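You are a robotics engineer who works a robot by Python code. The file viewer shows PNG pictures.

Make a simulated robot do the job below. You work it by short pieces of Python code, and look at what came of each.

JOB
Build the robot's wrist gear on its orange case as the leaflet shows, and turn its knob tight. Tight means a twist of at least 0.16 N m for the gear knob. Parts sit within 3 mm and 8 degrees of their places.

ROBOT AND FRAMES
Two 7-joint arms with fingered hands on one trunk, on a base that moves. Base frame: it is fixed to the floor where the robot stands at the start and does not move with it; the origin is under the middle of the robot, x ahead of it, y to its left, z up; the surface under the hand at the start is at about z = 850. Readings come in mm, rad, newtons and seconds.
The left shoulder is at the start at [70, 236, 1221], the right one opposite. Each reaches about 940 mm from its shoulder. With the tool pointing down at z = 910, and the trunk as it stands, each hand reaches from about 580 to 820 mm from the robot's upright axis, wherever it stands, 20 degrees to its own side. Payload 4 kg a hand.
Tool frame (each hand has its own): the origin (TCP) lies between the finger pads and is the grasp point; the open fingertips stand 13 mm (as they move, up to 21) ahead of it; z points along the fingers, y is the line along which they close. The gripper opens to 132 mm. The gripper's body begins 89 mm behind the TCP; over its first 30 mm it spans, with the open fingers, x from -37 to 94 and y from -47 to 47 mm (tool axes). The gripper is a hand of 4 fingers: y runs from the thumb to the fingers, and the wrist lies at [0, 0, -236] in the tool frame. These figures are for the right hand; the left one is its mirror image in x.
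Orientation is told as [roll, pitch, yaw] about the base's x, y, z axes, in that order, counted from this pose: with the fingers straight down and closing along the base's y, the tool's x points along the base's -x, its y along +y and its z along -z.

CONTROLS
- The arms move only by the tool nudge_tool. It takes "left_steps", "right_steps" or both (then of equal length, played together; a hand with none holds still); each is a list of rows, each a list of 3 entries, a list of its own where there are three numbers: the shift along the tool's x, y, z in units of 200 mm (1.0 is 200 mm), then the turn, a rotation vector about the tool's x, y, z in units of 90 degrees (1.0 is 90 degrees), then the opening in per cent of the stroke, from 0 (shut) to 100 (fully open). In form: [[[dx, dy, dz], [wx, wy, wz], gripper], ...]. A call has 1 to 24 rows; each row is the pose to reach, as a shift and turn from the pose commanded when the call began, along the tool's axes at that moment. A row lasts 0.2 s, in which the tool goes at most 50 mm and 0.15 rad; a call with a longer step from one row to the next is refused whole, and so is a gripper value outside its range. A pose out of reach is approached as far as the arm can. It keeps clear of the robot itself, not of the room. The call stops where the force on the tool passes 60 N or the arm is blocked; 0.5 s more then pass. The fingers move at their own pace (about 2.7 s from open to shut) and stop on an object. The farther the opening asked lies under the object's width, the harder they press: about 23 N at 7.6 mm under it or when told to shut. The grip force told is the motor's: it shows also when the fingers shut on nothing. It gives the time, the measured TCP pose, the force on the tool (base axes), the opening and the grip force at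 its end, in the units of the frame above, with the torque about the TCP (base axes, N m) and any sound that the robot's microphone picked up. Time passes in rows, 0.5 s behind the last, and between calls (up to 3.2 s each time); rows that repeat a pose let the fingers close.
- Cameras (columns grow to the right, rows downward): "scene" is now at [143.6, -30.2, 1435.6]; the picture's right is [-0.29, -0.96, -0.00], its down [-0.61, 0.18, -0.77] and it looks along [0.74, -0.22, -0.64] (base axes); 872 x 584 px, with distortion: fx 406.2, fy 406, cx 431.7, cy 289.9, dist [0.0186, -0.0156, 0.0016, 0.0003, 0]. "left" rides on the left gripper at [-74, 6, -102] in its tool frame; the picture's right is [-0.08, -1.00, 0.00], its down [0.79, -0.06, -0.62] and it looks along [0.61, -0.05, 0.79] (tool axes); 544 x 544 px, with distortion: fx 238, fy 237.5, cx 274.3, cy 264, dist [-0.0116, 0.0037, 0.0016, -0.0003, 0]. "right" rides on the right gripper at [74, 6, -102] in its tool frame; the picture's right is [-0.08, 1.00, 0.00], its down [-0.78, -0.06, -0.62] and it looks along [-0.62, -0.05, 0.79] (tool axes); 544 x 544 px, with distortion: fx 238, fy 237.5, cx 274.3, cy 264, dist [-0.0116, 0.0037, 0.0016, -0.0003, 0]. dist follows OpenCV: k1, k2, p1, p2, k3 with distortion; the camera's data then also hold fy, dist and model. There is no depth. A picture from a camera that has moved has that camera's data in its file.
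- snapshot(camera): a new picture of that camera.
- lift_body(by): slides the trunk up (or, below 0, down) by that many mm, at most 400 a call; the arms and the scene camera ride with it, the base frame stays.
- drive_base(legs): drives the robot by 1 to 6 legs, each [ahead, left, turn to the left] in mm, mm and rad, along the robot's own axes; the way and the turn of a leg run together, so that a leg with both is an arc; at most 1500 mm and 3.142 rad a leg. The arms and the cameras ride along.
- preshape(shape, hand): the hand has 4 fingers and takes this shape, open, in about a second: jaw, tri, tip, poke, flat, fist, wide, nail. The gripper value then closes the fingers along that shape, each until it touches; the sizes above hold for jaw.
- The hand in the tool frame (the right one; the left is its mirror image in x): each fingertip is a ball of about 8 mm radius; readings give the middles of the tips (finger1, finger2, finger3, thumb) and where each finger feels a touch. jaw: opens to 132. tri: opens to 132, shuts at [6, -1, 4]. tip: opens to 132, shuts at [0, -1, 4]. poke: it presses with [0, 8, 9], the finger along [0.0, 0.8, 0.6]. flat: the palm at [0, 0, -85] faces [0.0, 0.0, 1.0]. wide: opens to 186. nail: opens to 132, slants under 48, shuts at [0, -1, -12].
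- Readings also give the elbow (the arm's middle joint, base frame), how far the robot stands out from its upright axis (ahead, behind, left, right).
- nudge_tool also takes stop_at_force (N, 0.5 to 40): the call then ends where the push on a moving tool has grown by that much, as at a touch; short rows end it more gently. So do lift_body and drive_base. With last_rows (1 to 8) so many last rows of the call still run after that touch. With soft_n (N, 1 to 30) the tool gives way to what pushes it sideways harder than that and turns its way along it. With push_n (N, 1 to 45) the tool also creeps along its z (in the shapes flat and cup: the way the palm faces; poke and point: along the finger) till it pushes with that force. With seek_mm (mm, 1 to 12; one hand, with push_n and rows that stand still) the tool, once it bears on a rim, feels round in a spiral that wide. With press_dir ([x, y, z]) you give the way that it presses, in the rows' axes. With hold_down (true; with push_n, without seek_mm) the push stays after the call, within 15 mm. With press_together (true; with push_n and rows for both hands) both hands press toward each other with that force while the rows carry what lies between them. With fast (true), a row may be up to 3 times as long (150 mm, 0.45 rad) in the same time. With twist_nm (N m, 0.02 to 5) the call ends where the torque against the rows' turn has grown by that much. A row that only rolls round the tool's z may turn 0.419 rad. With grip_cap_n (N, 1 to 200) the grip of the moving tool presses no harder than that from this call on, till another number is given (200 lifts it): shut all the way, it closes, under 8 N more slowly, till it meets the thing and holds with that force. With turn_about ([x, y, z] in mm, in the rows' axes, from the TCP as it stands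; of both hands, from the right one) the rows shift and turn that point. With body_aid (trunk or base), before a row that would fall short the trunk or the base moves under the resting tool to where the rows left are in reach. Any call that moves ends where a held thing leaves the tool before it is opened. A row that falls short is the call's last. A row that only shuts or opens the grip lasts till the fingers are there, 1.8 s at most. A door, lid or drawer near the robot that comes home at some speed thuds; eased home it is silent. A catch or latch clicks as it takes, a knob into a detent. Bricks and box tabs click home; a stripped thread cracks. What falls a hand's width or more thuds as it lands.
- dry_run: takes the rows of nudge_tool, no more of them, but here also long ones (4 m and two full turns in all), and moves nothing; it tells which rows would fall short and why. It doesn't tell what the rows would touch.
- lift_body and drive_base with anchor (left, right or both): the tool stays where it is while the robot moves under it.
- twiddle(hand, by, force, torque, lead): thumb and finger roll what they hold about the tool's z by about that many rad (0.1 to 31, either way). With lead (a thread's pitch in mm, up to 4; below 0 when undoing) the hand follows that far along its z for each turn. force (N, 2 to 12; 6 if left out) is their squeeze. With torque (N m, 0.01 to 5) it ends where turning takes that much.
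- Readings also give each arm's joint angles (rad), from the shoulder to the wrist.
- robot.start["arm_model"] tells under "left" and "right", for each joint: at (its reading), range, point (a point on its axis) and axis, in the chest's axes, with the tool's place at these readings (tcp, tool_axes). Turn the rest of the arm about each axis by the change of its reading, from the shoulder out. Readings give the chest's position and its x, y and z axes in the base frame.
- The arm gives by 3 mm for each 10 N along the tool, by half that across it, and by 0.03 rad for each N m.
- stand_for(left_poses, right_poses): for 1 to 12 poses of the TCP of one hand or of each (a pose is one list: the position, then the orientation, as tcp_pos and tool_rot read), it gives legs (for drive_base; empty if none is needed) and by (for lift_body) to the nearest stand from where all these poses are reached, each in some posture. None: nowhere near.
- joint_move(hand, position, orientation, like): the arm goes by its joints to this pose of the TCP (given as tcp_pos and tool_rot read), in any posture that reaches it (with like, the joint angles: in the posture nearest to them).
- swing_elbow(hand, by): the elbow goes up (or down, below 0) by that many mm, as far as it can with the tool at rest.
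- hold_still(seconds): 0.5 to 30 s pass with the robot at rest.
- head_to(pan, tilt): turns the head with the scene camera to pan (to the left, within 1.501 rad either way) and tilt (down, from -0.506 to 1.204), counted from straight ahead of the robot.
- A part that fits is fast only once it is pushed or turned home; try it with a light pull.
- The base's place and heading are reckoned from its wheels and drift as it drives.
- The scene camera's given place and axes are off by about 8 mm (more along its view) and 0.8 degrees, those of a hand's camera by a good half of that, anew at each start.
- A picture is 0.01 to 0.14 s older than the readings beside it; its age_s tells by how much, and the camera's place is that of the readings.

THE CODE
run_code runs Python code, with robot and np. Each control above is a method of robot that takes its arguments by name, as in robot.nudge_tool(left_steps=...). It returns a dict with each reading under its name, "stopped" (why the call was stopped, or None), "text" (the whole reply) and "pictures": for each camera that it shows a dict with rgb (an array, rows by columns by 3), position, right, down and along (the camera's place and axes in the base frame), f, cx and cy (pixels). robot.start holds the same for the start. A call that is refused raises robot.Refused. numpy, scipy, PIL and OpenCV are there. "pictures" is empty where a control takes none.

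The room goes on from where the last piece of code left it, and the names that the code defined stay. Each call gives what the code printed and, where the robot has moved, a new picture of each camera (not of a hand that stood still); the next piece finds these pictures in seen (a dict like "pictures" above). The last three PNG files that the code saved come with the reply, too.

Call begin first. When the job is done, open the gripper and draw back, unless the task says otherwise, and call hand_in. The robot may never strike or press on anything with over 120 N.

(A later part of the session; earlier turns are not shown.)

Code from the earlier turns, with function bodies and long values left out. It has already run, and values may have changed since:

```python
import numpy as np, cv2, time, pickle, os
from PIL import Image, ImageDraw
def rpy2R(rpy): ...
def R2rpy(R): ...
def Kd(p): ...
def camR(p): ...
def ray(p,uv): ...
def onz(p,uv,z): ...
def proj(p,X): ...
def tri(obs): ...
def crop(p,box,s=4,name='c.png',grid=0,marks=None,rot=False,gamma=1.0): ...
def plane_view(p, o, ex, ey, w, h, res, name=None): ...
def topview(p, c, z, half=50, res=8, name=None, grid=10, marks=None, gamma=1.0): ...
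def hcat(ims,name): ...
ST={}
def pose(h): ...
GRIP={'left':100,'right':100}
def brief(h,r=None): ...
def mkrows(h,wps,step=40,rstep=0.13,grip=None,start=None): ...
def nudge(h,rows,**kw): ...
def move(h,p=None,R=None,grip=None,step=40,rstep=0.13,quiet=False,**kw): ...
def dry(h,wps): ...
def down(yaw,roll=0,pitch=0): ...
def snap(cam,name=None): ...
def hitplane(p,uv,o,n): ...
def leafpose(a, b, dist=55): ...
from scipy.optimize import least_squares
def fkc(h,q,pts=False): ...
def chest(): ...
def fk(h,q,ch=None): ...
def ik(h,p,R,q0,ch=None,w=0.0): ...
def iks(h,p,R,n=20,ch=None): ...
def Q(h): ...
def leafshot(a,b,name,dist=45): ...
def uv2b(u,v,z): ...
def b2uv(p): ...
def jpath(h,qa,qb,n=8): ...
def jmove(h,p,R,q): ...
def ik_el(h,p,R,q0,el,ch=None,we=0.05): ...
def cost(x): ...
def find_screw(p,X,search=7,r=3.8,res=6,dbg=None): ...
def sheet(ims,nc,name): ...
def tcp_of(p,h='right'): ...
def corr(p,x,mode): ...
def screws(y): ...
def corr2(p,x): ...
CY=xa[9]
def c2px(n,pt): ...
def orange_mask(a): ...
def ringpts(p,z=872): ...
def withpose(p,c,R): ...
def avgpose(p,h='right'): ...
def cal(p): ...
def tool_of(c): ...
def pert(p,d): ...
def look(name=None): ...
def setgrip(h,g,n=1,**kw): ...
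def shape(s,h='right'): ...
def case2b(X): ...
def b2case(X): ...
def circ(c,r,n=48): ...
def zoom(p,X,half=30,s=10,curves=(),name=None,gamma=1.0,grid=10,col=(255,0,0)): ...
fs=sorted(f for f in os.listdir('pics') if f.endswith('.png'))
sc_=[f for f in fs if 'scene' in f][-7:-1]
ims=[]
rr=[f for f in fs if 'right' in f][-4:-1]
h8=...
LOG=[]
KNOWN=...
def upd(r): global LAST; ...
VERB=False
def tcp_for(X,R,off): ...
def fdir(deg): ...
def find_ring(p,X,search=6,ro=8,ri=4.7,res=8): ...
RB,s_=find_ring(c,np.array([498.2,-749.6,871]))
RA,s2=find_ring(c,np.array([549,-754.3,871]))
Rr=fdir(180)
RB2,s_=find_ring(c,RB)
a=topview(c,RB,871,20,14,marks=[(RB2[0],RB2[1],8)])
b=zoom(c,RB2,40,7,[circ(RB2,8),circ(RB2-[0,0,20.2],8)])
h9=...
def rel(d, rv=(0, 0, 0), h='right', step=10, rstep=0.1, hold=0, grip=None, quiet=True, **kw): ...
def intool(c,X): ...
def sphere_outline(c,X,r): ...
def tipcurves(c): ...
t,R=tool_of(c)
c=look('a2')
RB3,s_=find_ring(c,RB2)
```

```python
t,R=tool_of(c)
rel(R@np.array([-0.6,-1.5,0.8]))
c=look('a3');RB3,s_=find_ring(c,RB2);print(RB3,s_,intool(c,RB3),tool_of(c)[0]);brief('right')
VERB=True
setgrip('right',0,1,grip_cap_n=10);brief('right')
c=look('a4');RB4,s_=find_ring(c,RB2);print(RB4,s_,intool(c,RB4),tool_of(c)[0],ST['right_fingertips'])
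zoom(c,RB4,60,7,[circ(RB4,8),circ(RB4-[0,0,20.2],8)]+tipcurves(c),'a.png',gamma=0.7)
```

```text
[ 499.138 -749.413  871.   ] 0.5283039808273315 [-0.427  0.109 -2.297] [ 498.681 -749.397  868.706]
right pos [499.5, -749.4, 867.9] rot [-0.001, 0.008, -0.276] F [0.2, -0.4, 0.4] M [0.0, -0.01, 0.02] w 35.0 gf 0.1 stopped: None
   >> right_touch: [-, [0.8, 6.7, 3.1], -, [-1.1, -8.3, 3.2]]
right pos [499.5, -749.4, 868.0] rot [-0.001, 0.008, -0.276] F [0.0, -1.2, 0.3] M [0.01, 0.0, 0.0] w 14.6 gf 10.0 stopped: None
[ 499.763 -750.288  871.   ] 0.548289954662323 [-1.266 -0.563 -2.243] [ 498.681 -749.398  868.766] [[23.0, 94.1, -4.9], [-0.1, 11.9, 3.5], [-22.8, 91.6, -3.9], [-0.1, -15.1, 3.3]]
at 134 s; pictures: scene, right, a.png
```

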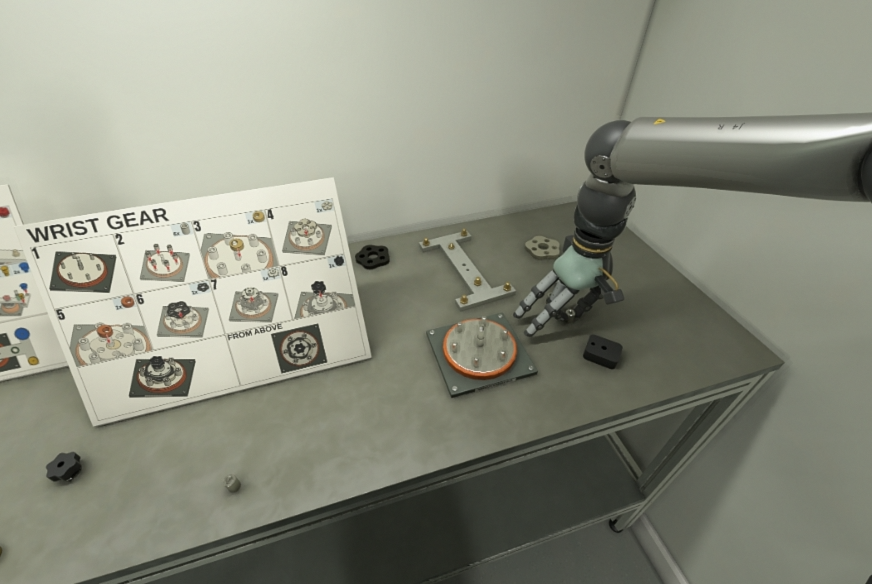

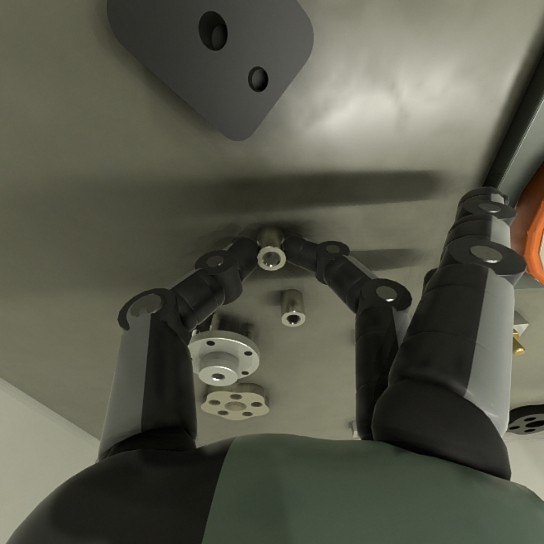

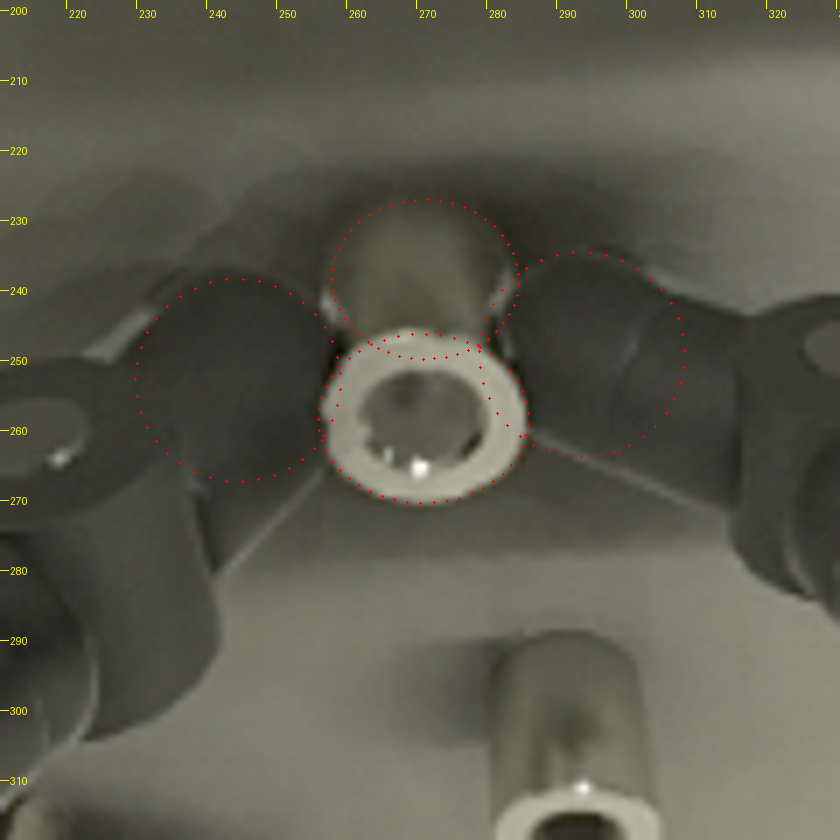

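```python
h10=r'''
SCR=np.array([[a*66.13,b*61.12,0] for a,b in((1,-1),(-1,-1),(-1,1),(1,1))])
ZP=11.05  # plate above screw tops
def pinc(k,h=20): a=np.radians(60*k);return np.array([45.24*np.cos(a),45.24*np.sin(a),ZP+h])
def refine(c,search=3,sig=(0.45,0.45,0.4),srot=(0.0012,0.0012,0.0015),dbg=None,minq=0.33,skip=(),verbose=True):
    ob=[]
    for k in range(4):
        if k in skip: continue
        X=case2b(SCR[k]);u=proj(c,X)
        if (X-c['position'])@c['along']<30 or not(8<u[0]<536 and 8<u[1]<430): continue
        uv,s=find_screw(c,X,search=search,dbg=dbg)
        if uv is None or s<minq: continue
        a=np.array(topview(c,X,X[2],7,3,grid=0)).mean(2)
        if np.percentile(a,25)<42: continue
        ob.append((k,X,uv))
    sg=np.r_[sig,srot]
    def f(d):
        q=pert(c,d);return np.concatenate([(proj(q,X)-uv)/0.25 for k,X,uv in ob]+[d/sg])
    o=least_squares(f,np.zeros(6),x_scale=sg,loss='soft_l1',f_scale=2)
    if verbose: print('  refine screws',[k for k,_,_ in ob],'d',o.x[:3],o.x[3:]*1000,'res',(o.fun[:-6]*0.25).round(1))
    return pert(c,o.x)
def held_ring(c,off,**kw):
    t,R=tool_of(c);X,s=find_ring(c,t+R@np.array(off),search=3,**kw);return X,intool(c,X),s
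'''
open('h10.py','w').write(h10);exec(h10)
OFF=intool(c,RB4);VERB=False
rel([0,0,30],step=8)
c=look();X,o_,s_=held_ring(c,OFF);print(o_,s_,ST['right_width'])
move('right',[499,-749,965],None,quiet=True)
Rr=fdir(210);k=0
move('right',tcp_for(case2b(pinc(k))+[0,0,70],Rr,OFF),Rr,quiet=True)
move('right',tcp_for(case2b(pinc(k))+[0,0,32],Rr,OFF),Rr,step=12)
dbg=[];c=refine(look('a5'),dbg=dbg);X,o_,s_=held_ring(c,OFF);print(o_,s_,'err',b2case(X)-pinc(k),ST['right_fingertips'])
z=zoom(c,X-[0,0,25],50,9,[circ(X,8),circ(X-[0,0,20],8),circ(case2b(pinc(k)),4),circ(case2b(pinc(k,0)),4)],gamma=0.8)
hcat([z]+dbg,'a.png')
```

```text
[-1.068 -0.554 -2.242] 0.5031883120536804 13.5
right pos [514.1, -606.9, 921.9] rot [-0.002, 0.005, 0.249] F [0.7, -0.2, -0.6] M [-0.02, 0.01, -0.01] w 13.4 gf 9.9 stopped: None
  refine screws [0] d [-0.215 -0.018 -0.012] [-0.022  0.246  0.014] res [ 0. -0.]
[-0.98   0.089 -2.242] 0.5093234777450562 err [-0.323 -1.631 31.136] [[23.6, 79.9, 2.9], [0.5, 13.1, 5.1], [-23.5, 77.3, 4.2], [1.0, -15.2, 2.8]]
at 138 s; pictures: scene, right, a.png
```

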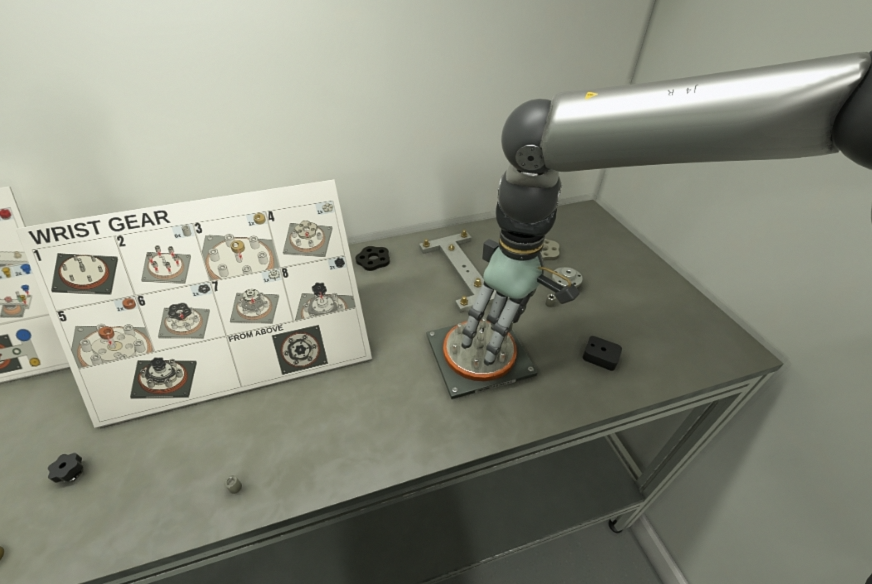

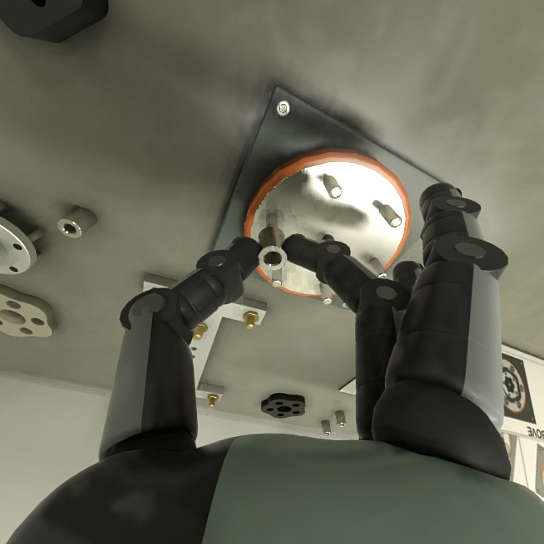

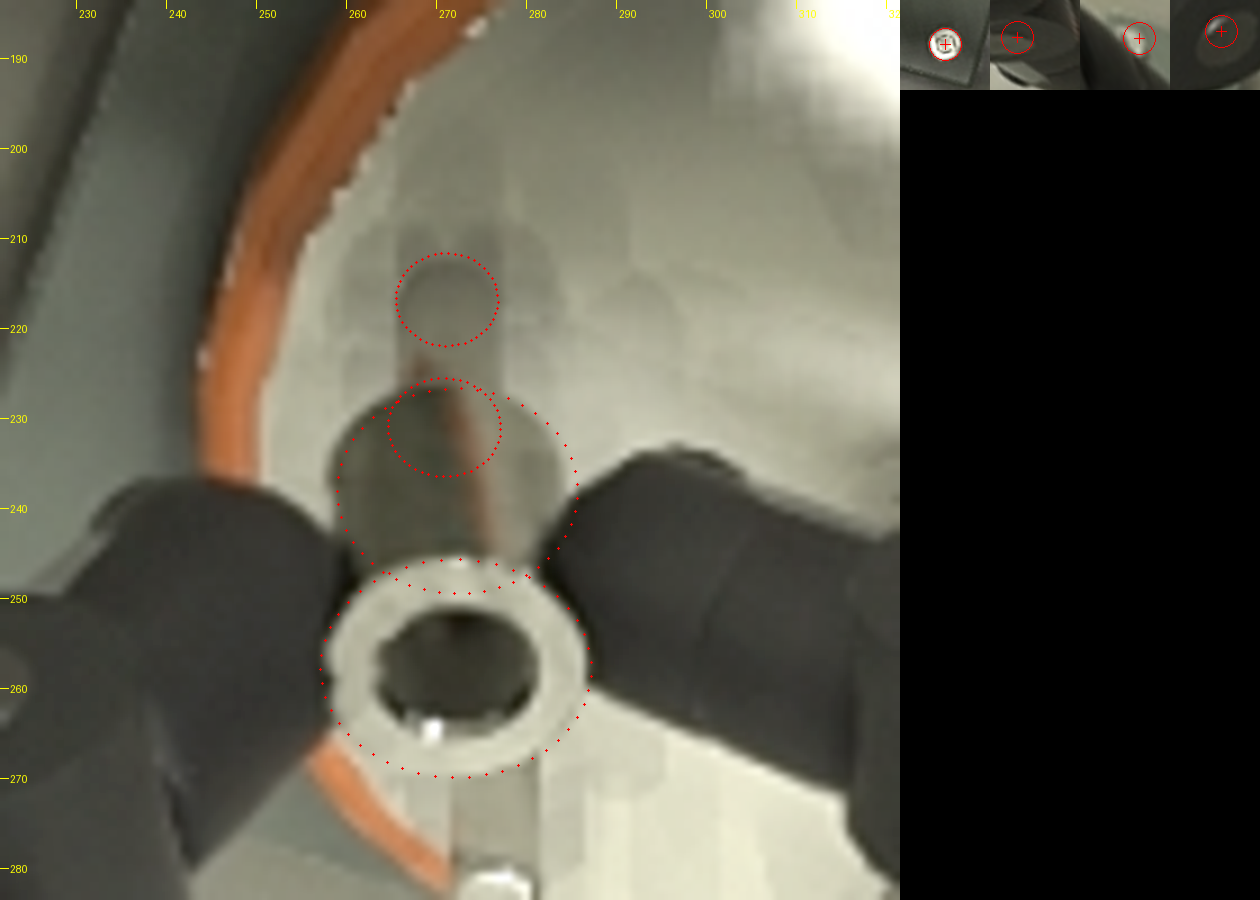

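```python
for i in range(2):
    upd(robot.hold_still(seconds=2));print(ST['right_fingertips'],ST['right_width'],ST['right_gripper_force'])
print(LAST['text'])
```

```text
[[23.6, 79.9, 2.9], [0.5, 13.1, 5.1], [-23.5, 77.3, 4.2], [1.0, -15.2, 2.8]] 13.4 10.2
[[23.6, 79.9, 2.9], [0.5, 13.1, 5.1], [-23.5, 77.3, 4.2], [1.0, -15.2, 2.8]] 13.4 9.8
clock: 142.5
left_tcp_pos: [563.9, 4.8, 1200.9]
left_tool_rot: [-0.003, -0.002, -0.278]
left_contact_force: [0.2, -0.3, 0.2]
left_mean force: [-0.01, -0.08, 0.16]
left_moment: [0.01, 0.0, 0.01]
left_width: 131.7
left_gripper_force: 0.1
left_shape: jaw
left_fingertips: [[-23.3, 74.0, 4.8], [0.4, 73.3, 5.0], [22.7, 73.6, 5.2], [0.3, -76.3, 3.9]]
left_joint angles: [2.95, 0.705, -2.555, 1.923, -1.443, 0.873, -2.374]
left_elbow: [325.0, 192.8, 1486.2]
right_tcp_pos: [514.4, -606.5, 922.1]
right_tool_rot: [-0.002, 0.005, 0.249]
right_contact_force: [0.3, -0.7, 0.0]
right_mean force: [-0.14, -0.11, -0.22]
right_moment: [0.0, 0.01, -0.03]
right_width: 13.4
right_gripper_force: 9.8
right_shape: tip
right_fingertips: [[23.6, 79.9, 2.9], [0.5, 13.1, 5.1], [-23.5, 77.3, 4.2], [1.0, -15.2, 2.8]]
right_touch: [-, [0.9, 7.0, 4.0], -, [-1.3, -8.7, 2.8]]
right_joint angles: [1.977, 0.717, -2.131, 1.719, -1.25, 0.255, 0.431]
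right_elbow: [262.3, -713.9, 1315.6]
trunk travel left (down, up): [-699.0, 241.0]
robot x, y, heading: [60.3, -196.9, -0.28]
stands out: [603.0, 288.0, 532.0, 527.0]
chest position: [64.3, -197.2, 1220.1]
chest axes: [[0.9615, -0.2746, -0.0032], [0.2746, 0.9616, -0.0001], [0.0031, -0.0008, 1.0]]
head pan, tilt: [-0.3, 0.75]
at 142 s; pictures: scene
```

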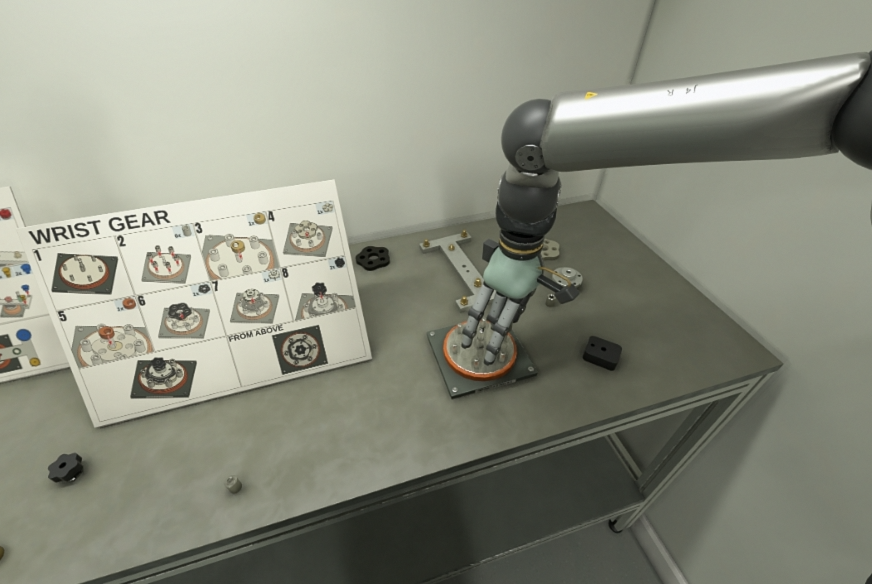

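```python
h11=r'''
from scipy.ndimage import map_coordinates, gaussian_filter
def edge_img(c,sig=0.7):
    a=gaussian_filter(c['rgb'].astype(float),(sig,sig,0));gy,gx=np.gradient(a,axis=(0,1));return gx,gy
def edge_score(c,E,curve,k=6):
    uv=proj(c,curve);t=np.gradient(uv,axis=0);n=np.c_[t[:,1],-t[:,0]];n/=np.linalg.norm(n,axis=1)[:,None]+1e-9
    g=np.sqrt(sum((map_coordinates(E[0][...,i],[uv[:,1],uv[:,0]],order=1)*n[:,0]+map_coordinates(E[1][...,i],[uv[:,1],uv[:,0]],order=1)*n[:,1])**2 for i in range(3))/3)
    return np.mean(np.log1p(g/k))
def arc(c,X,r,span=75,n=31):
    v=c['position']-X;a0=np.arctan2(v[1],v[0]);a=a0+np.radians(np.linspace(-span,span,n))
    return X+np.c_[r*np.cos(a),r*np.sin(a),0*a]
def find_arc(c,X,r,search=2.0,span=75,st=0.2):
    E=edge_img(c);best=(-1,None)
    for dx in np.arange(-search,search+.01,st):
        for dy in np.arange(-search,search+.01,st):
            Y=X+[dx,dy,0];s=edge_score(c,E,arc(c,Y,r,span))
            if s>best[0]: best=(s,Y)
    return best[1],best[0]
def roller_state(k,name=None):
    global OFF
    c=refine(look(name));X,o_,s_=held_ring(c,OFF);B,sb=find_arc(c,X-[0,0,20],8)
    P=case2b(pinc(k));print('  top in tool',o_,'q %.2f'%s_,'bottom-top',(B-X)[:2],'q %.2f'%sb,'bottom - pin top',B-P)
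    z=zoom(c,X-[0,0,18],42,7,[circ(X,8),arc(c,B,8),circ(P,4),circ(case2b(pinc(k,0)),4)],gamma=0.8)
    return c,X,B,P,z
'''
open('h11.py','w').write(h11);exec(h11)
c,X,B,P,z1=roller_state(0)
rel(P+[0,0,3]-B,step=5)
c,X,B,P,z2=roller_state(0);hcat([z1,z2],'a.png')
```

```text
refine screws [0] d [-0.277 -0.121 -0.018] [-0.141  0.314  0.005] res [-0. -0.]
  top in tool [-0.98   0.089 -2.242] q 0.50 bottom-top [-0.2 -0.8] q 1.47 bottom - pin top [-1.442  0.236 11.29 ]
  refine screws [0] d [-0.291  0.633  0.005] [0.592 0.31  0.072] res [ 0.1 -0. ]
  top in tool [-0.98   0.089 -2.243] q 0.52 bottom-top [-0.2 -0.8] q 1.17 bottom - pin top [0.677 0.115 3.059]
at 143 s; pictures: scene, right, a.png
```

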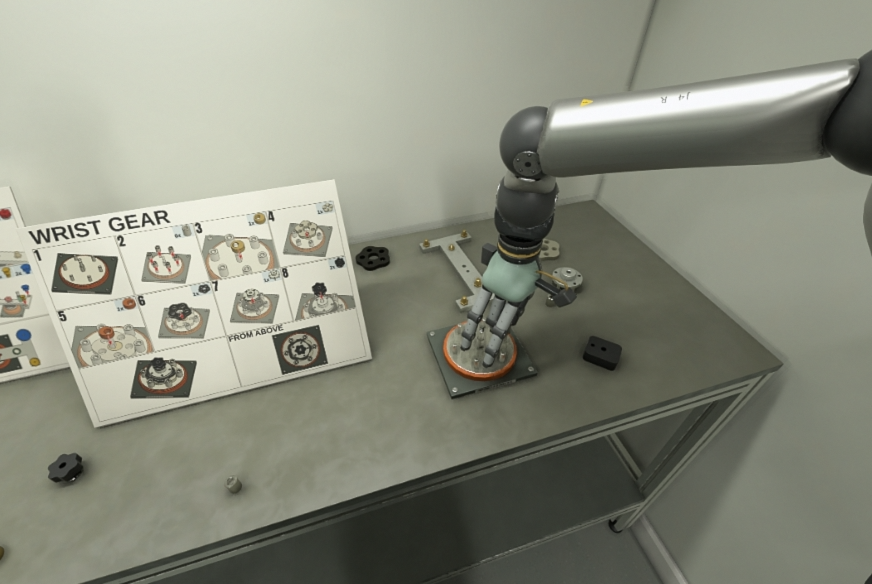

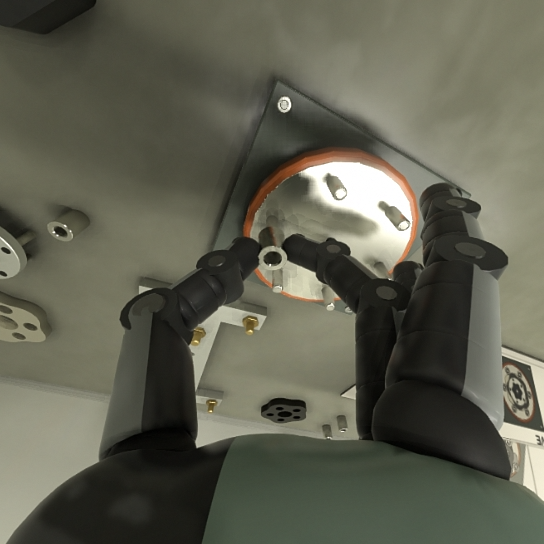

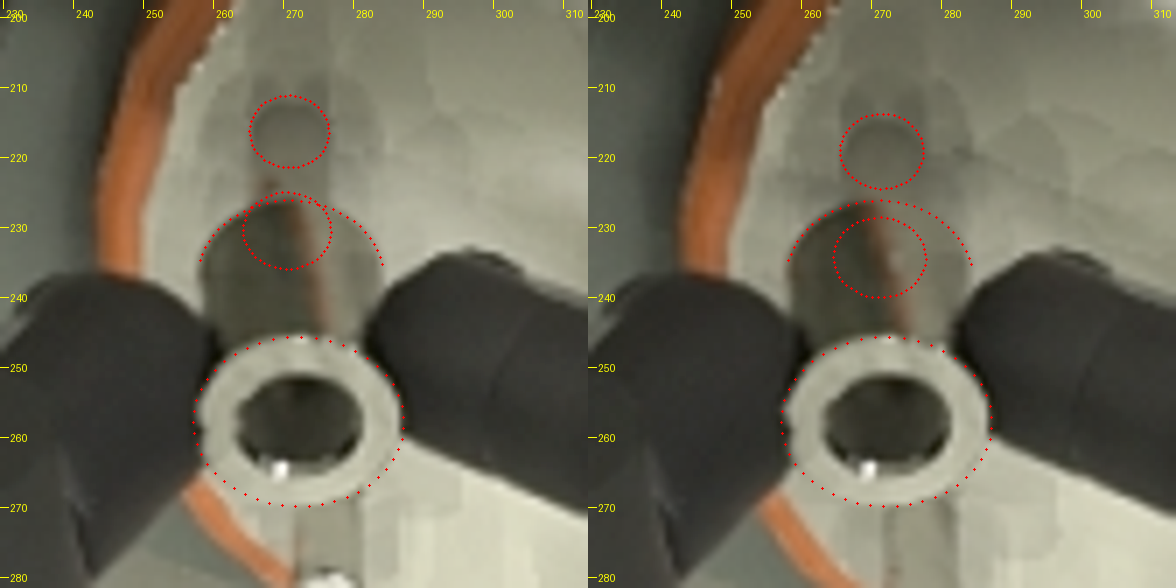

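```python
def path(ds,h='right',grip=None,rvs=None,quiet=False,**kw):
    p0,R=pose(h);g=GRIP[h] if grip is None else grip
    rows=[[list(map(float,R.T@np.array(d,float)/200)),list(map(float,R.T@np.array(rvs[i] if rvs is not None else (0,0,0),float)/(np.pi/2))),float(g)] for i,d in enumerate(ds)]
    r=nudge(h,rows,**kw)
    if not quiet: brief(h)
    return r
e=P-B
path([[e[0]*.7,e[1]*.7,-z] for z in np.arange(1.5,14,1.5)],stop_at_force=4)
c,X,B,P,z2=roller_state(0);z2.save('a.png')
```

```text
right pos [514.0, -607.2, 900.8] rot [-0.001, 0.004, 0.248] F [0.4, 0.1, -0.4] M [0.03, 0.01, -0.04] w 13.4 gf 9.6 stopped: None
  refine screws [0, 2] d [ 0.393 -0.035 -0.216] [-0.255 -0.014  1.09 ] res [-0.1  0.1  0.1 -0.2]
  top in tool [-1.011  0.211 -2.243] q 0.39 bottom-top [ 0.4 -0.2] q 0.66 bottom - pin top [  0.038   0.342 -10.126]
at 146 s; pictures: scene, right, a.png
```

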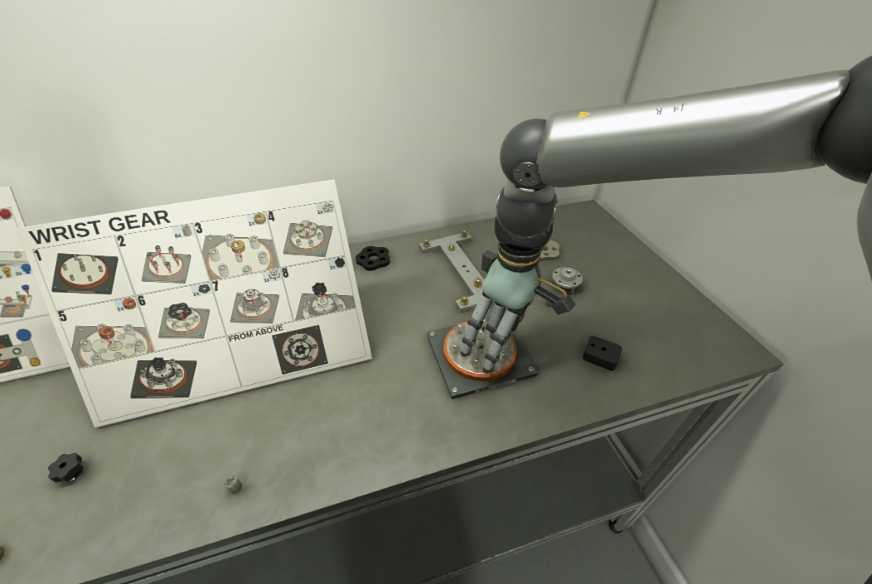

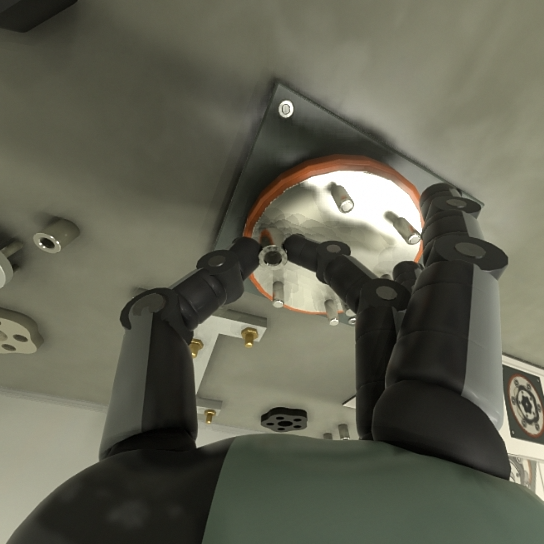

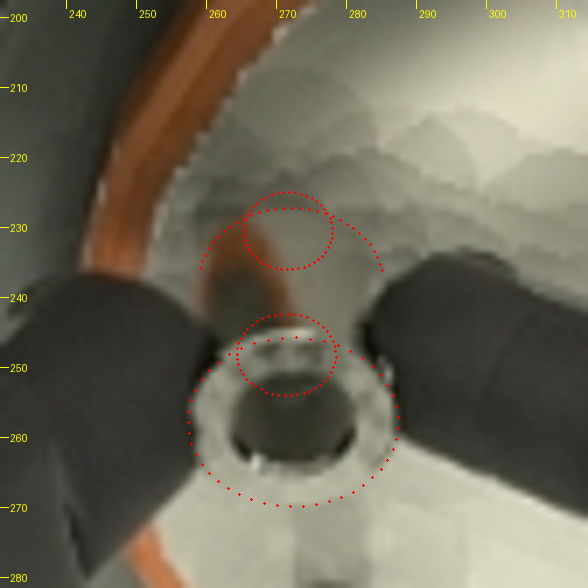

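```python
VERB=True
path([[0,0,-z] for z in np.arange(1.5,14,1.5)],stop_at_force=5)
print(ST['right_fingertips'])
c,X,B,P,z2=roller_state(0);z2.save('a.png');VERB=False
```

```text
>> right_touch: [-, [0.1, 7.5, 5.4], -, [-0.4, -8.1, 2.5]]
   >> stopped in row 9 (right hand): the force on the tool changed by as much as was asked; the commanded pose now lies on the row's line, as far along as the tool got
right pos [514.9, -606.7, 892.9] rot [-0.001, 0.004, 0.248] F [0.8, 1.4, 1.9] M [0.02, 0.0, -0.01] w 13.4 gf 9.9 stopped: stopped in row 9 (right hand): the force on the tool changed by as much as was asked; the commanded pose now lies on the row's line, as far along as the tool got
[[23.6, 79.9, 2.9], [0.5, 13.1, 5.1], [-23.5, 77.3, 4.2], [1.0, -15.2, 2.8]]
  refine screws [0, 1] d [-0.661 -0.145 -2.084] [ -1.053   0.815 -31.721] res [ 0.3 -0.3 -0.4  0.1]
  top in tool [-1.623  0.19  -2.247] q 0.50 bottom-top [-0.2 -0.2] q 0.82 bottom - pin top [  0.616  -2.124 -20.331]
at 148 s; pictures: scene, right, a.png
```

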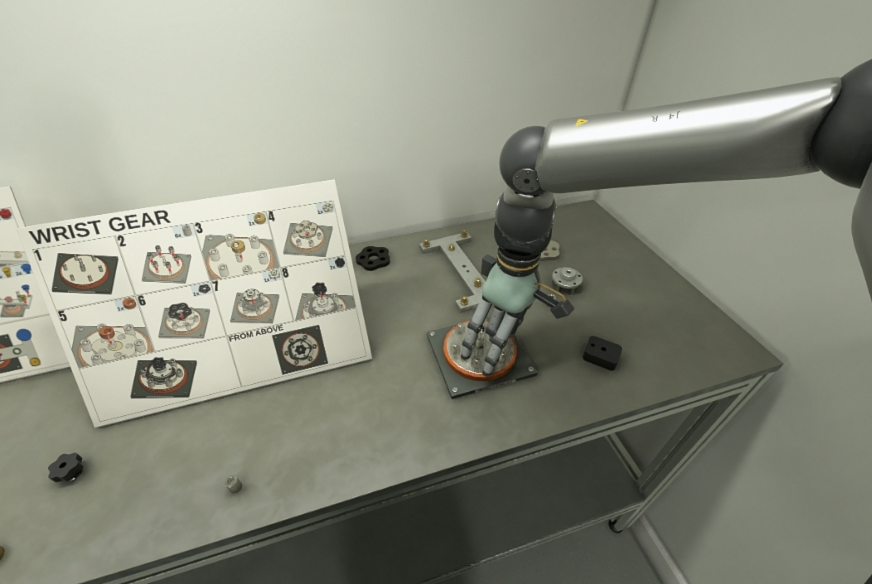

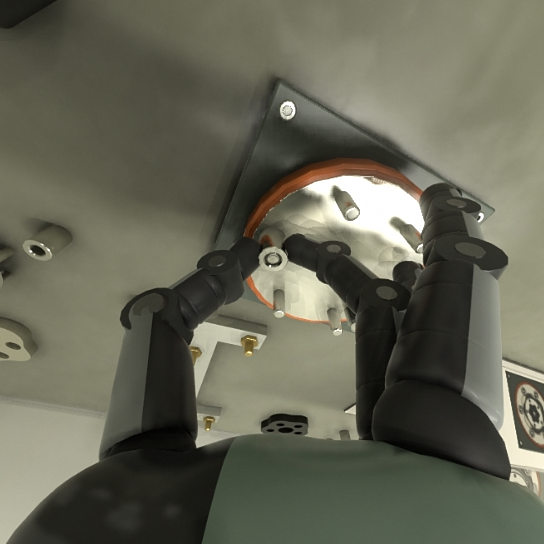

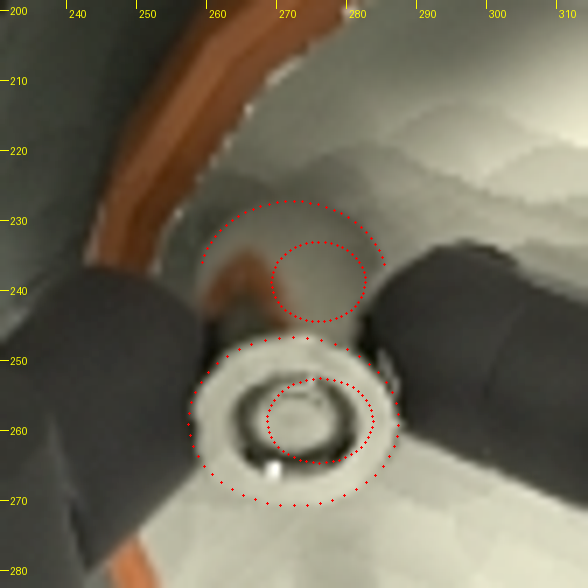

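```python
h12=r'''
def refine(c,search=2.5,sig=(0.45,0.45,0.4),srot=(0.0012,0.0012,0.0015),dbg=None,minq=0.33,skip=(),verbose=False):
    ob=[]
    for k in range(4):
        if k in skip: continue
        X=case2b(SCR[k]);u=proj(c,X)
        if (X-c['position'])@c['along']<30 or not(8<u[0]<536 and 8<u[1]<430): continue
        uv,s=find_screw(c,X,search=search,dbg=dbg)
        if uv is None or s<minq: continue
        a=np.array(topview(c,onz(c,uv,X[2]),X[2],6,3,grid=0)).astype(float)
        if ((a.mean(2)<62)&(a[...,1]-a[...,0]<2.5)).mean()>0.12: continue
        ob.append((k,X,uv))
    sg=np.r_[sig,srot]
    while True:
        def f(d):
            q=pert(c,d);return np.concatenate([(proj(q,X)-uv)/0.25 for k,X,uv in ob]+[d/sg])
        o=least_squares(f,np.zeros(6),x_scale=sg)
        r=np.linalg.norm(o.fun[:-6].reshape(-1,2),axis=1)*0.25
        if len(ob)>1 and r.max()>0.6: ob.pop(int(np.argmax([np.linalg.norm(proj(c,X)-uv) for k,X,uv in ob])) if len(ob)==2 else int(r.argmax()))
        else: break
    if verbose: print('  refine screws',[k for k,_,_ in ob],'d',o.x[:3],o.x[3:]*1000,'res',r.round(1))
    q=pert(c,o.x);q['nscr']=len(ob);return q
def hover_roller(X,deg,zsafe=965,name=None):
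    Rr=fdir(deg);p0,_=pose('right')
    if p0[2]<zsafe-10: move('right',[p0[0],p0[1],zsafe],None,quiet=True,step=20)
    move('right',[X[0],X[1],zsafe],Rr,quiet=True,grip=26)
    move('right',tcp_for(X+[0,0,25],Rr,[0,0,4]),Rr,step=15,quiet=True)
    c=look(name);X2,s=find_ring(c,X);print('  roller',X2,'q %.2f'%s,'in tool',intool(c,X2),Q('right'))
    return c,X2,zoom(c,X2,40,7,[circ(X2,8),circ(X2-[0,0,20.2],8)])
def grab_roller(c,X,want=(0.2,-0.3,-2.0)):
    t,R=tool_of(c);want=np.array(want)
    r=rel(X-R@want-t,step=6,stop_at_force=5)
    if r['stopped']: return None
    for i in range(3):
        c=look();X2,s=find_ring(c,X,search=3);e=intool(c,X2)-want;print('  off',e,'q %.2f'%s)
        if s<0.3: return None
        if abs(e[0])<0.6 and abs(e[1])<0.9 and abs(e[2])<1.2: break
        rel(tool_of(c)[1]@e*0.8)
    setgrip('right',0,1,grip_cap_n=10)
    c=look();X2,s=find_ring(c,X,search=3);off=intool(c,X2)
    rel([0,0,32],step=8)
    c=look();X3,o_,s=held_ring(c,off);B,sb=find_arc(c,X3-[0,0,20],8)
    print('  held',off,o_,'q %.2f'%s,'tilt',(B-X3)[:2],'w',ST['right_width'],ST['right_fingertips'])
    return o_,zoom(c,X3-[0,0,8],42,7,[circ(X3,8),arc(c,B,8)],gamma=0.8)
'''
open('h12.py','w').write(h12);exec(h12)
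setgrip('right',24);rel([0,0,25],step=6);rel([0,0,45],step=20)
c=refine(look('a7'),verbose=True);X,s_=find_ring(c,case2b(pinc(0)),search=3);print(b2case(X)-pinc(0),s_)
z1=zoom(c,X,40,7,[circ(case2b(pinc(0)),8),circ(case2b(pinc(0,0)),8)])
c,RA,z2=hover_roller(RA,205,name='a8');hcat([z1,z2],'a.png')
```

```text
refine screws [0, 1] d [ 0.577 -0.777 -0.322] [-1.539 -0.694 -0.441] res [0.1 0.2]
[-0.04   0.833 -0.   ] 0.38238734006881714
  roller [ 549.75  -753.925  871.   ] q 0.65 in tool [-1.297  0.11  29.165] [ 1.892  0.703 -2.253  1.213 -1.206  0.386  0.056]
at 156 s; pictures: scene, right, a.png
```

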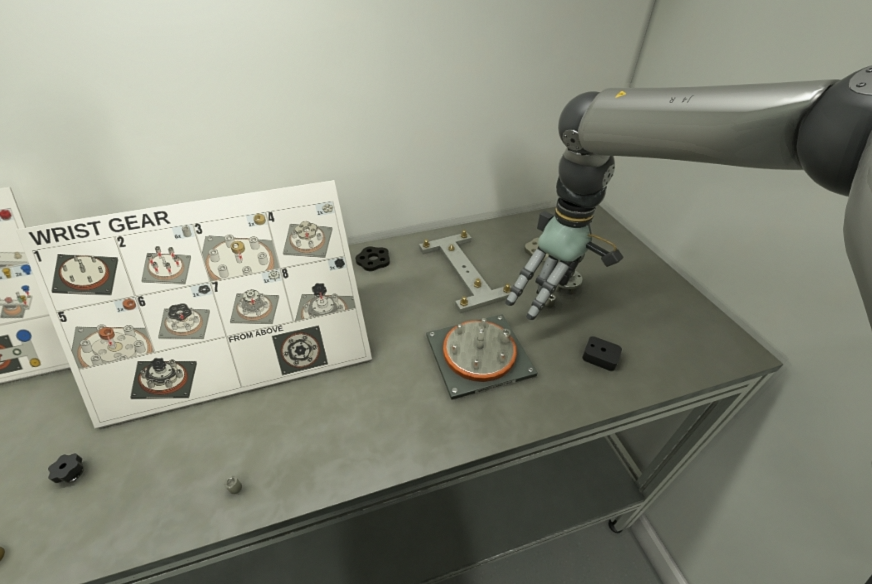

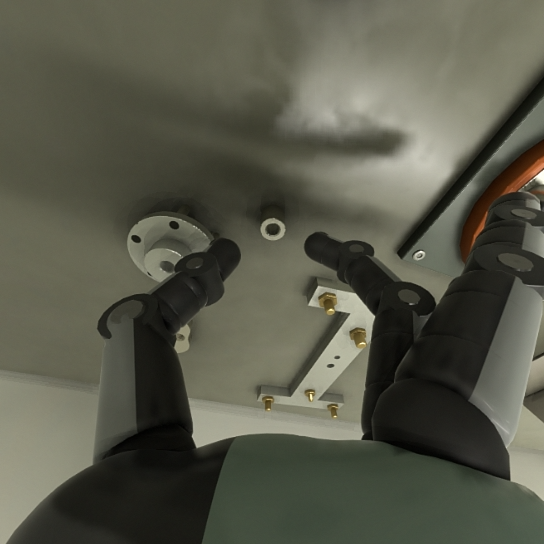

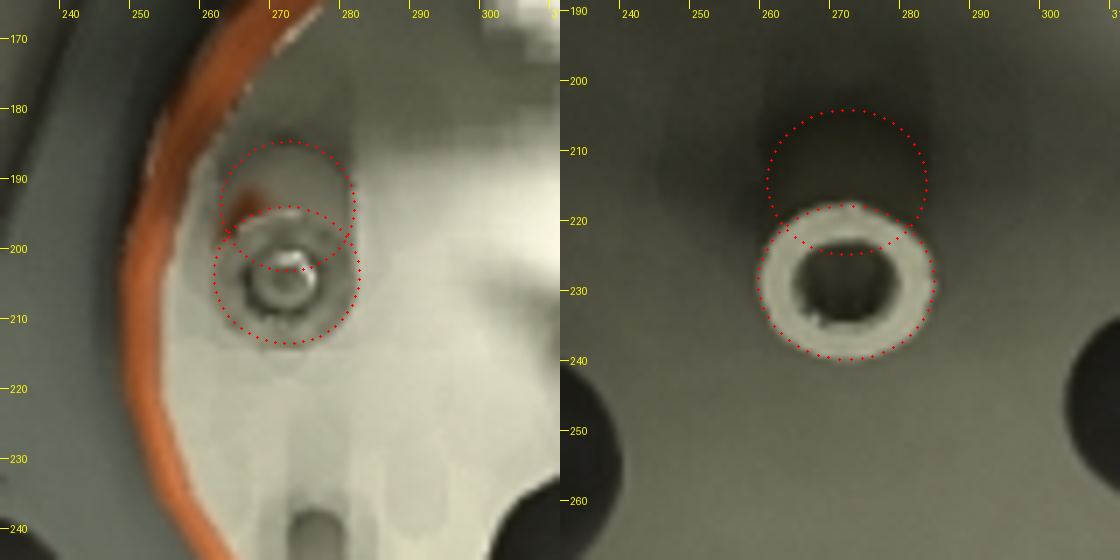

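```python
F=onz(c,(170,246),877);print('flange',F,intool(c,F),b2case(F))
if np.linalg.norm(intool(c,F)[:2])>75:
    res=grab_roller(c,RA)
    if res: OFF,z=res;z.save('a.png')
```

```text
flange [ 563.721 -818.557  877.   ] [ -4.437 -65.941  23.169] [235.449 103.424  15.233]
at 156 s; pictures: none, as the robot has not moved
```

```python
c,RA,z1=hover_roller(RA,250,zsafe=920)
print('flange in tool',intool(c,F),'block',intool(c,case2b([194.6,-26,13])),intool(c,case2b([167,-59,13])))
res=grab_roller(c,RA)
if res: OFF,z=res;hcat([z1,z],'a.png')
```

```text
roller [ 549.688 -754.112  871.   ] q 0.62 in tool [ 0.211 -0.196 28.47 ] [ 1.892  0.695 -2.269  1.211 -1.192  0.394 -0.716]
flange in tool [ 44.186 -49.361  22.544] block [50.454 86.207 24.998] [ 35.923 126.7    25.01 ]
  off [-0.921  0.667  1.4  ] q 0.57
  off [-0.314  0.615 -0.689] q 0.57
  held [ 0.02  -1.805 -2.796] [ 0.456 -1.735 -2.795] q 0.56 tilt [ 0.2 -0.2] w 12.6 [[22.9, 88.0, -0.7], [0.1, 11.6, 5.6], [-23.2, 84.6, 0.7], [-0.2, -17.5, 3.3]]
at 164 s; pictures: scene, right, a.png
```

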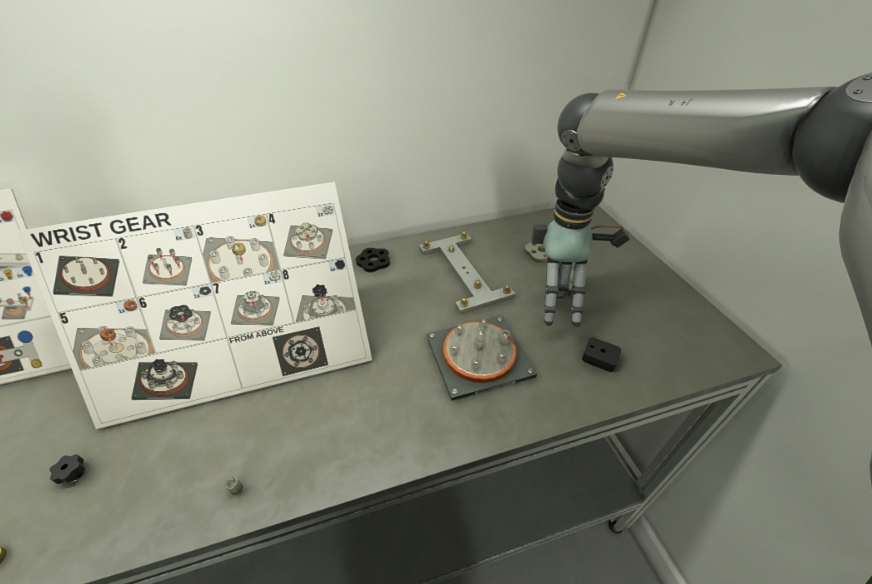

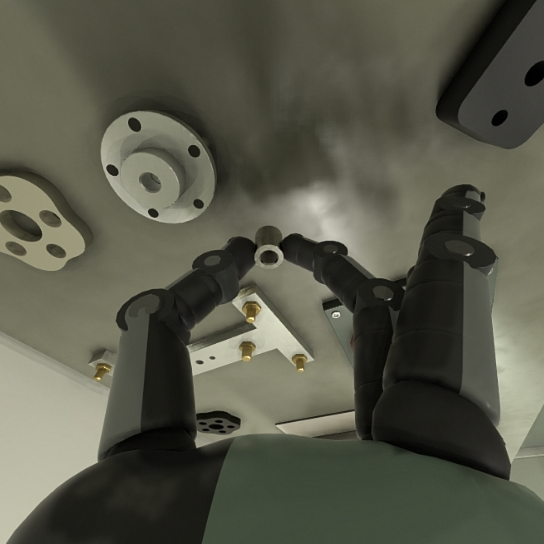

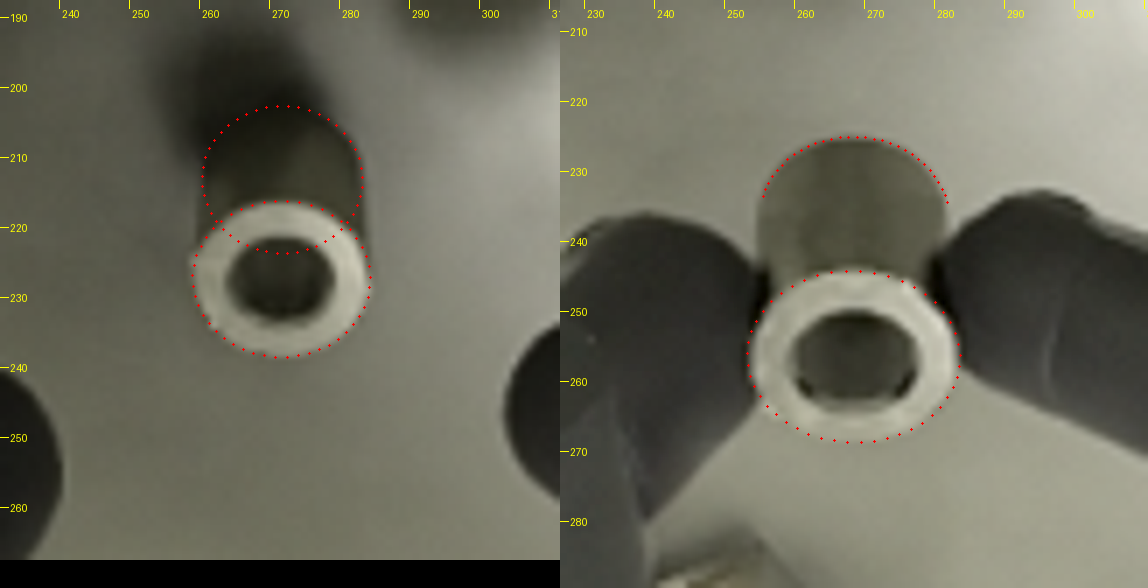

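```python
h13=r'''
def roller_state(k,name=None):
    c=refine(look(name));X,o_,s_=held_ring(c,OFF);B,sb=find_arc(c,X-[0,0,20],8,search=1.6)
    if sb<0.8: B=X-[0,0,20]
    P=case2b(pinc(k));print('  scr',c['nscr'],'top in tool',o_,'q %.2f'%s_,'bottom-top',(B-X)[:2],'q %.2f'%sb,'bottom - pin top',B-P)
    z=zoom(c,X-[0,0,18],42,6,[circ(X,8),arc(c,B,8),circ(P,4),circ(case2b(pinc(k,0)),4)],gamma=0.8)
    return c,X,B,P,z
def align_roller(k,deg,zsafe=965):
    p0,_=pose('right');Rr=fdir(deg)
    if p0[2]<zsafe-10: move('right',[p0[0],p0[1],zsafe],None,quiet=True,step=20)
    move('right',tcp_for(case2b(pinc(k))+[0,0,72],Rr,OFF),Rr,quiet=True,step=30)
    move('right',tcp_for(case2b(pinc(k))+[0,0,32],Rr,OFF),Rr,step=12,quiet=True)
    c,X,B,P,z1=roller_state(k)
    rel(P+[0,0,3]-B,step=5)
    c,X,B,P,z2=roller_state(k)
    if np.linalg.norm((P-B)[:2])>1.0:
        rel((P+[0,0,3]-B)*0.8,step=5);c,X,B,P,z2=roller_state(k)
    return P-B,[z1,z2]
def seat_roller(k,e):
    z0=pose('right')[0][2]
    r=path([[e[0]*.7,e[1]*.7,-z] for z in np.arange(1.5,-e[2]+24,1.5)],stop_at_force=5,quiet=True)
    dz=pose('right')[0][2]-z0;print('  went',round(dz,1),'of',round(e[2]-20,1),'F',ST['right_contact_force'])
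    c,X,B,P,z1=roller_state(k)
    if dz>e[2]-16.5: print('NOT SEATED');return False,[z1]
    setgrip('right',24);rel([0,0,25],step=6);rel([0,0,45],step=20)
    c=refine(look());X,s_=find_ring(c,case2b(pinc(k)),search=3);print('  placed',b2case(X)-pinc(k),'q %.2f'%s_)
    return True,[z1,zoom(c,X,42,6,[circ(case2b(pinc(k)),8)])]
'''
open('h13.py','w').write(h13);exec(h13)
e,zs=align_roller(1,150);hcat(zs,'a.png')
```

```text
scr 2 top in tool [-0.595 -1.101 -2.793] q 0.40 bottom-top [-1.  -0.4] q 1.27 bottom - pin top [ 0.553 -0.087  9.827]
  scr 2 top in tool [-0.595 -1.101 -2.795] q 0.40 bottom-top [-1.4 -0.4] q 1.10 bottom - pin top [ 0.201 -0.127  2.711]
at 171 s; pictures: scene, right, a.png
```

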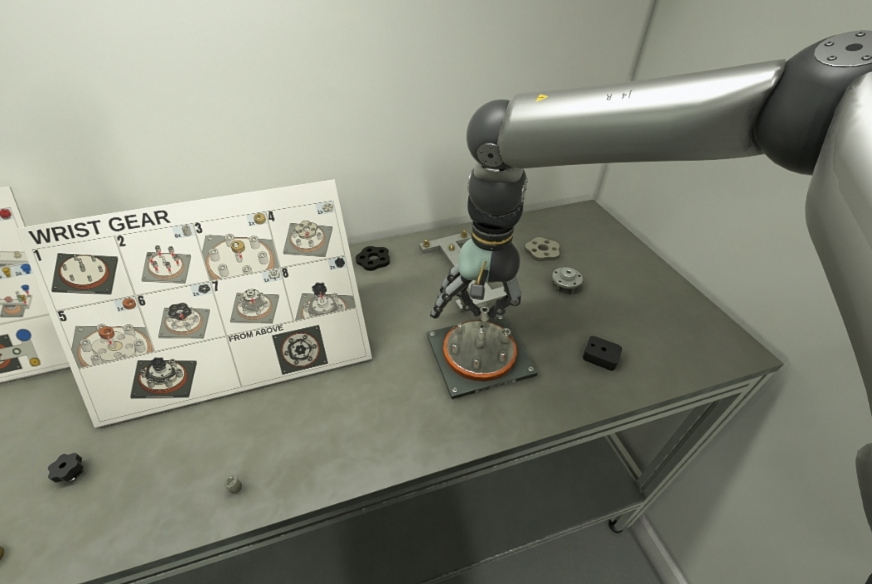

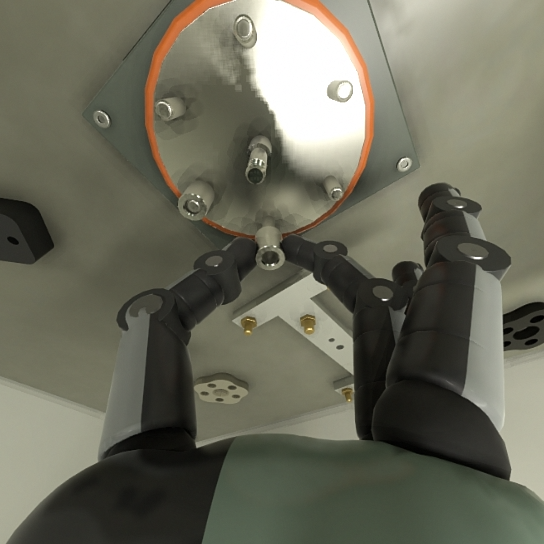

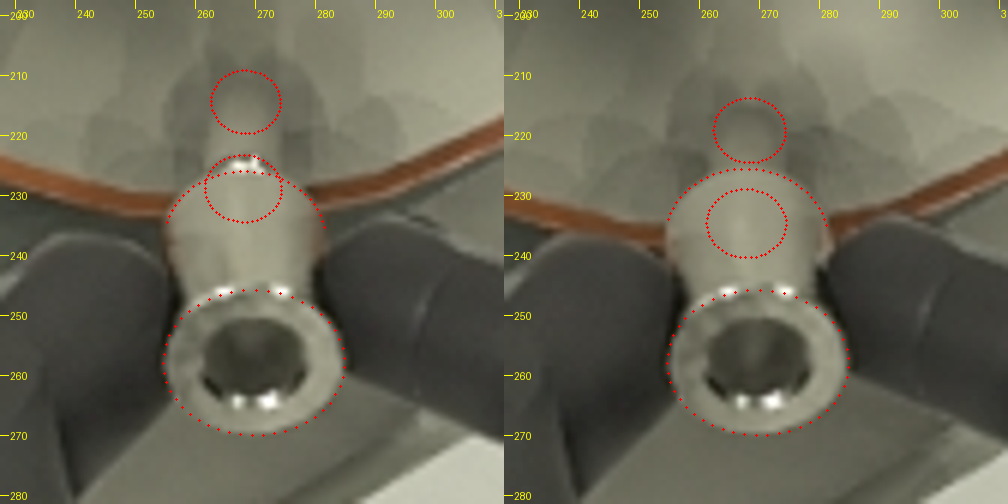

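```python
ok,zs=seat_roller(1,e);hcat(zs,'a.png')
```

```text
>> stopped in row 17 (right hand): the force on the tool changed by as much as was asked; the commanded pose now lies on the row's line, as far along as the tool got
  went -21.0 of -22.7 F [-1.0, -1.9, 1.0]
  scr 2 top in tool [-0.611 -2.162 -2.794] q 0.37 bottom-top [0. 0.] q 0.64 bottom - pin top [  0.616  -0.358 -19.537]
  placed [ 0.216  0.386 -0.   ] q 0.36
at 179 s; pictures: scene, right, a.png
```

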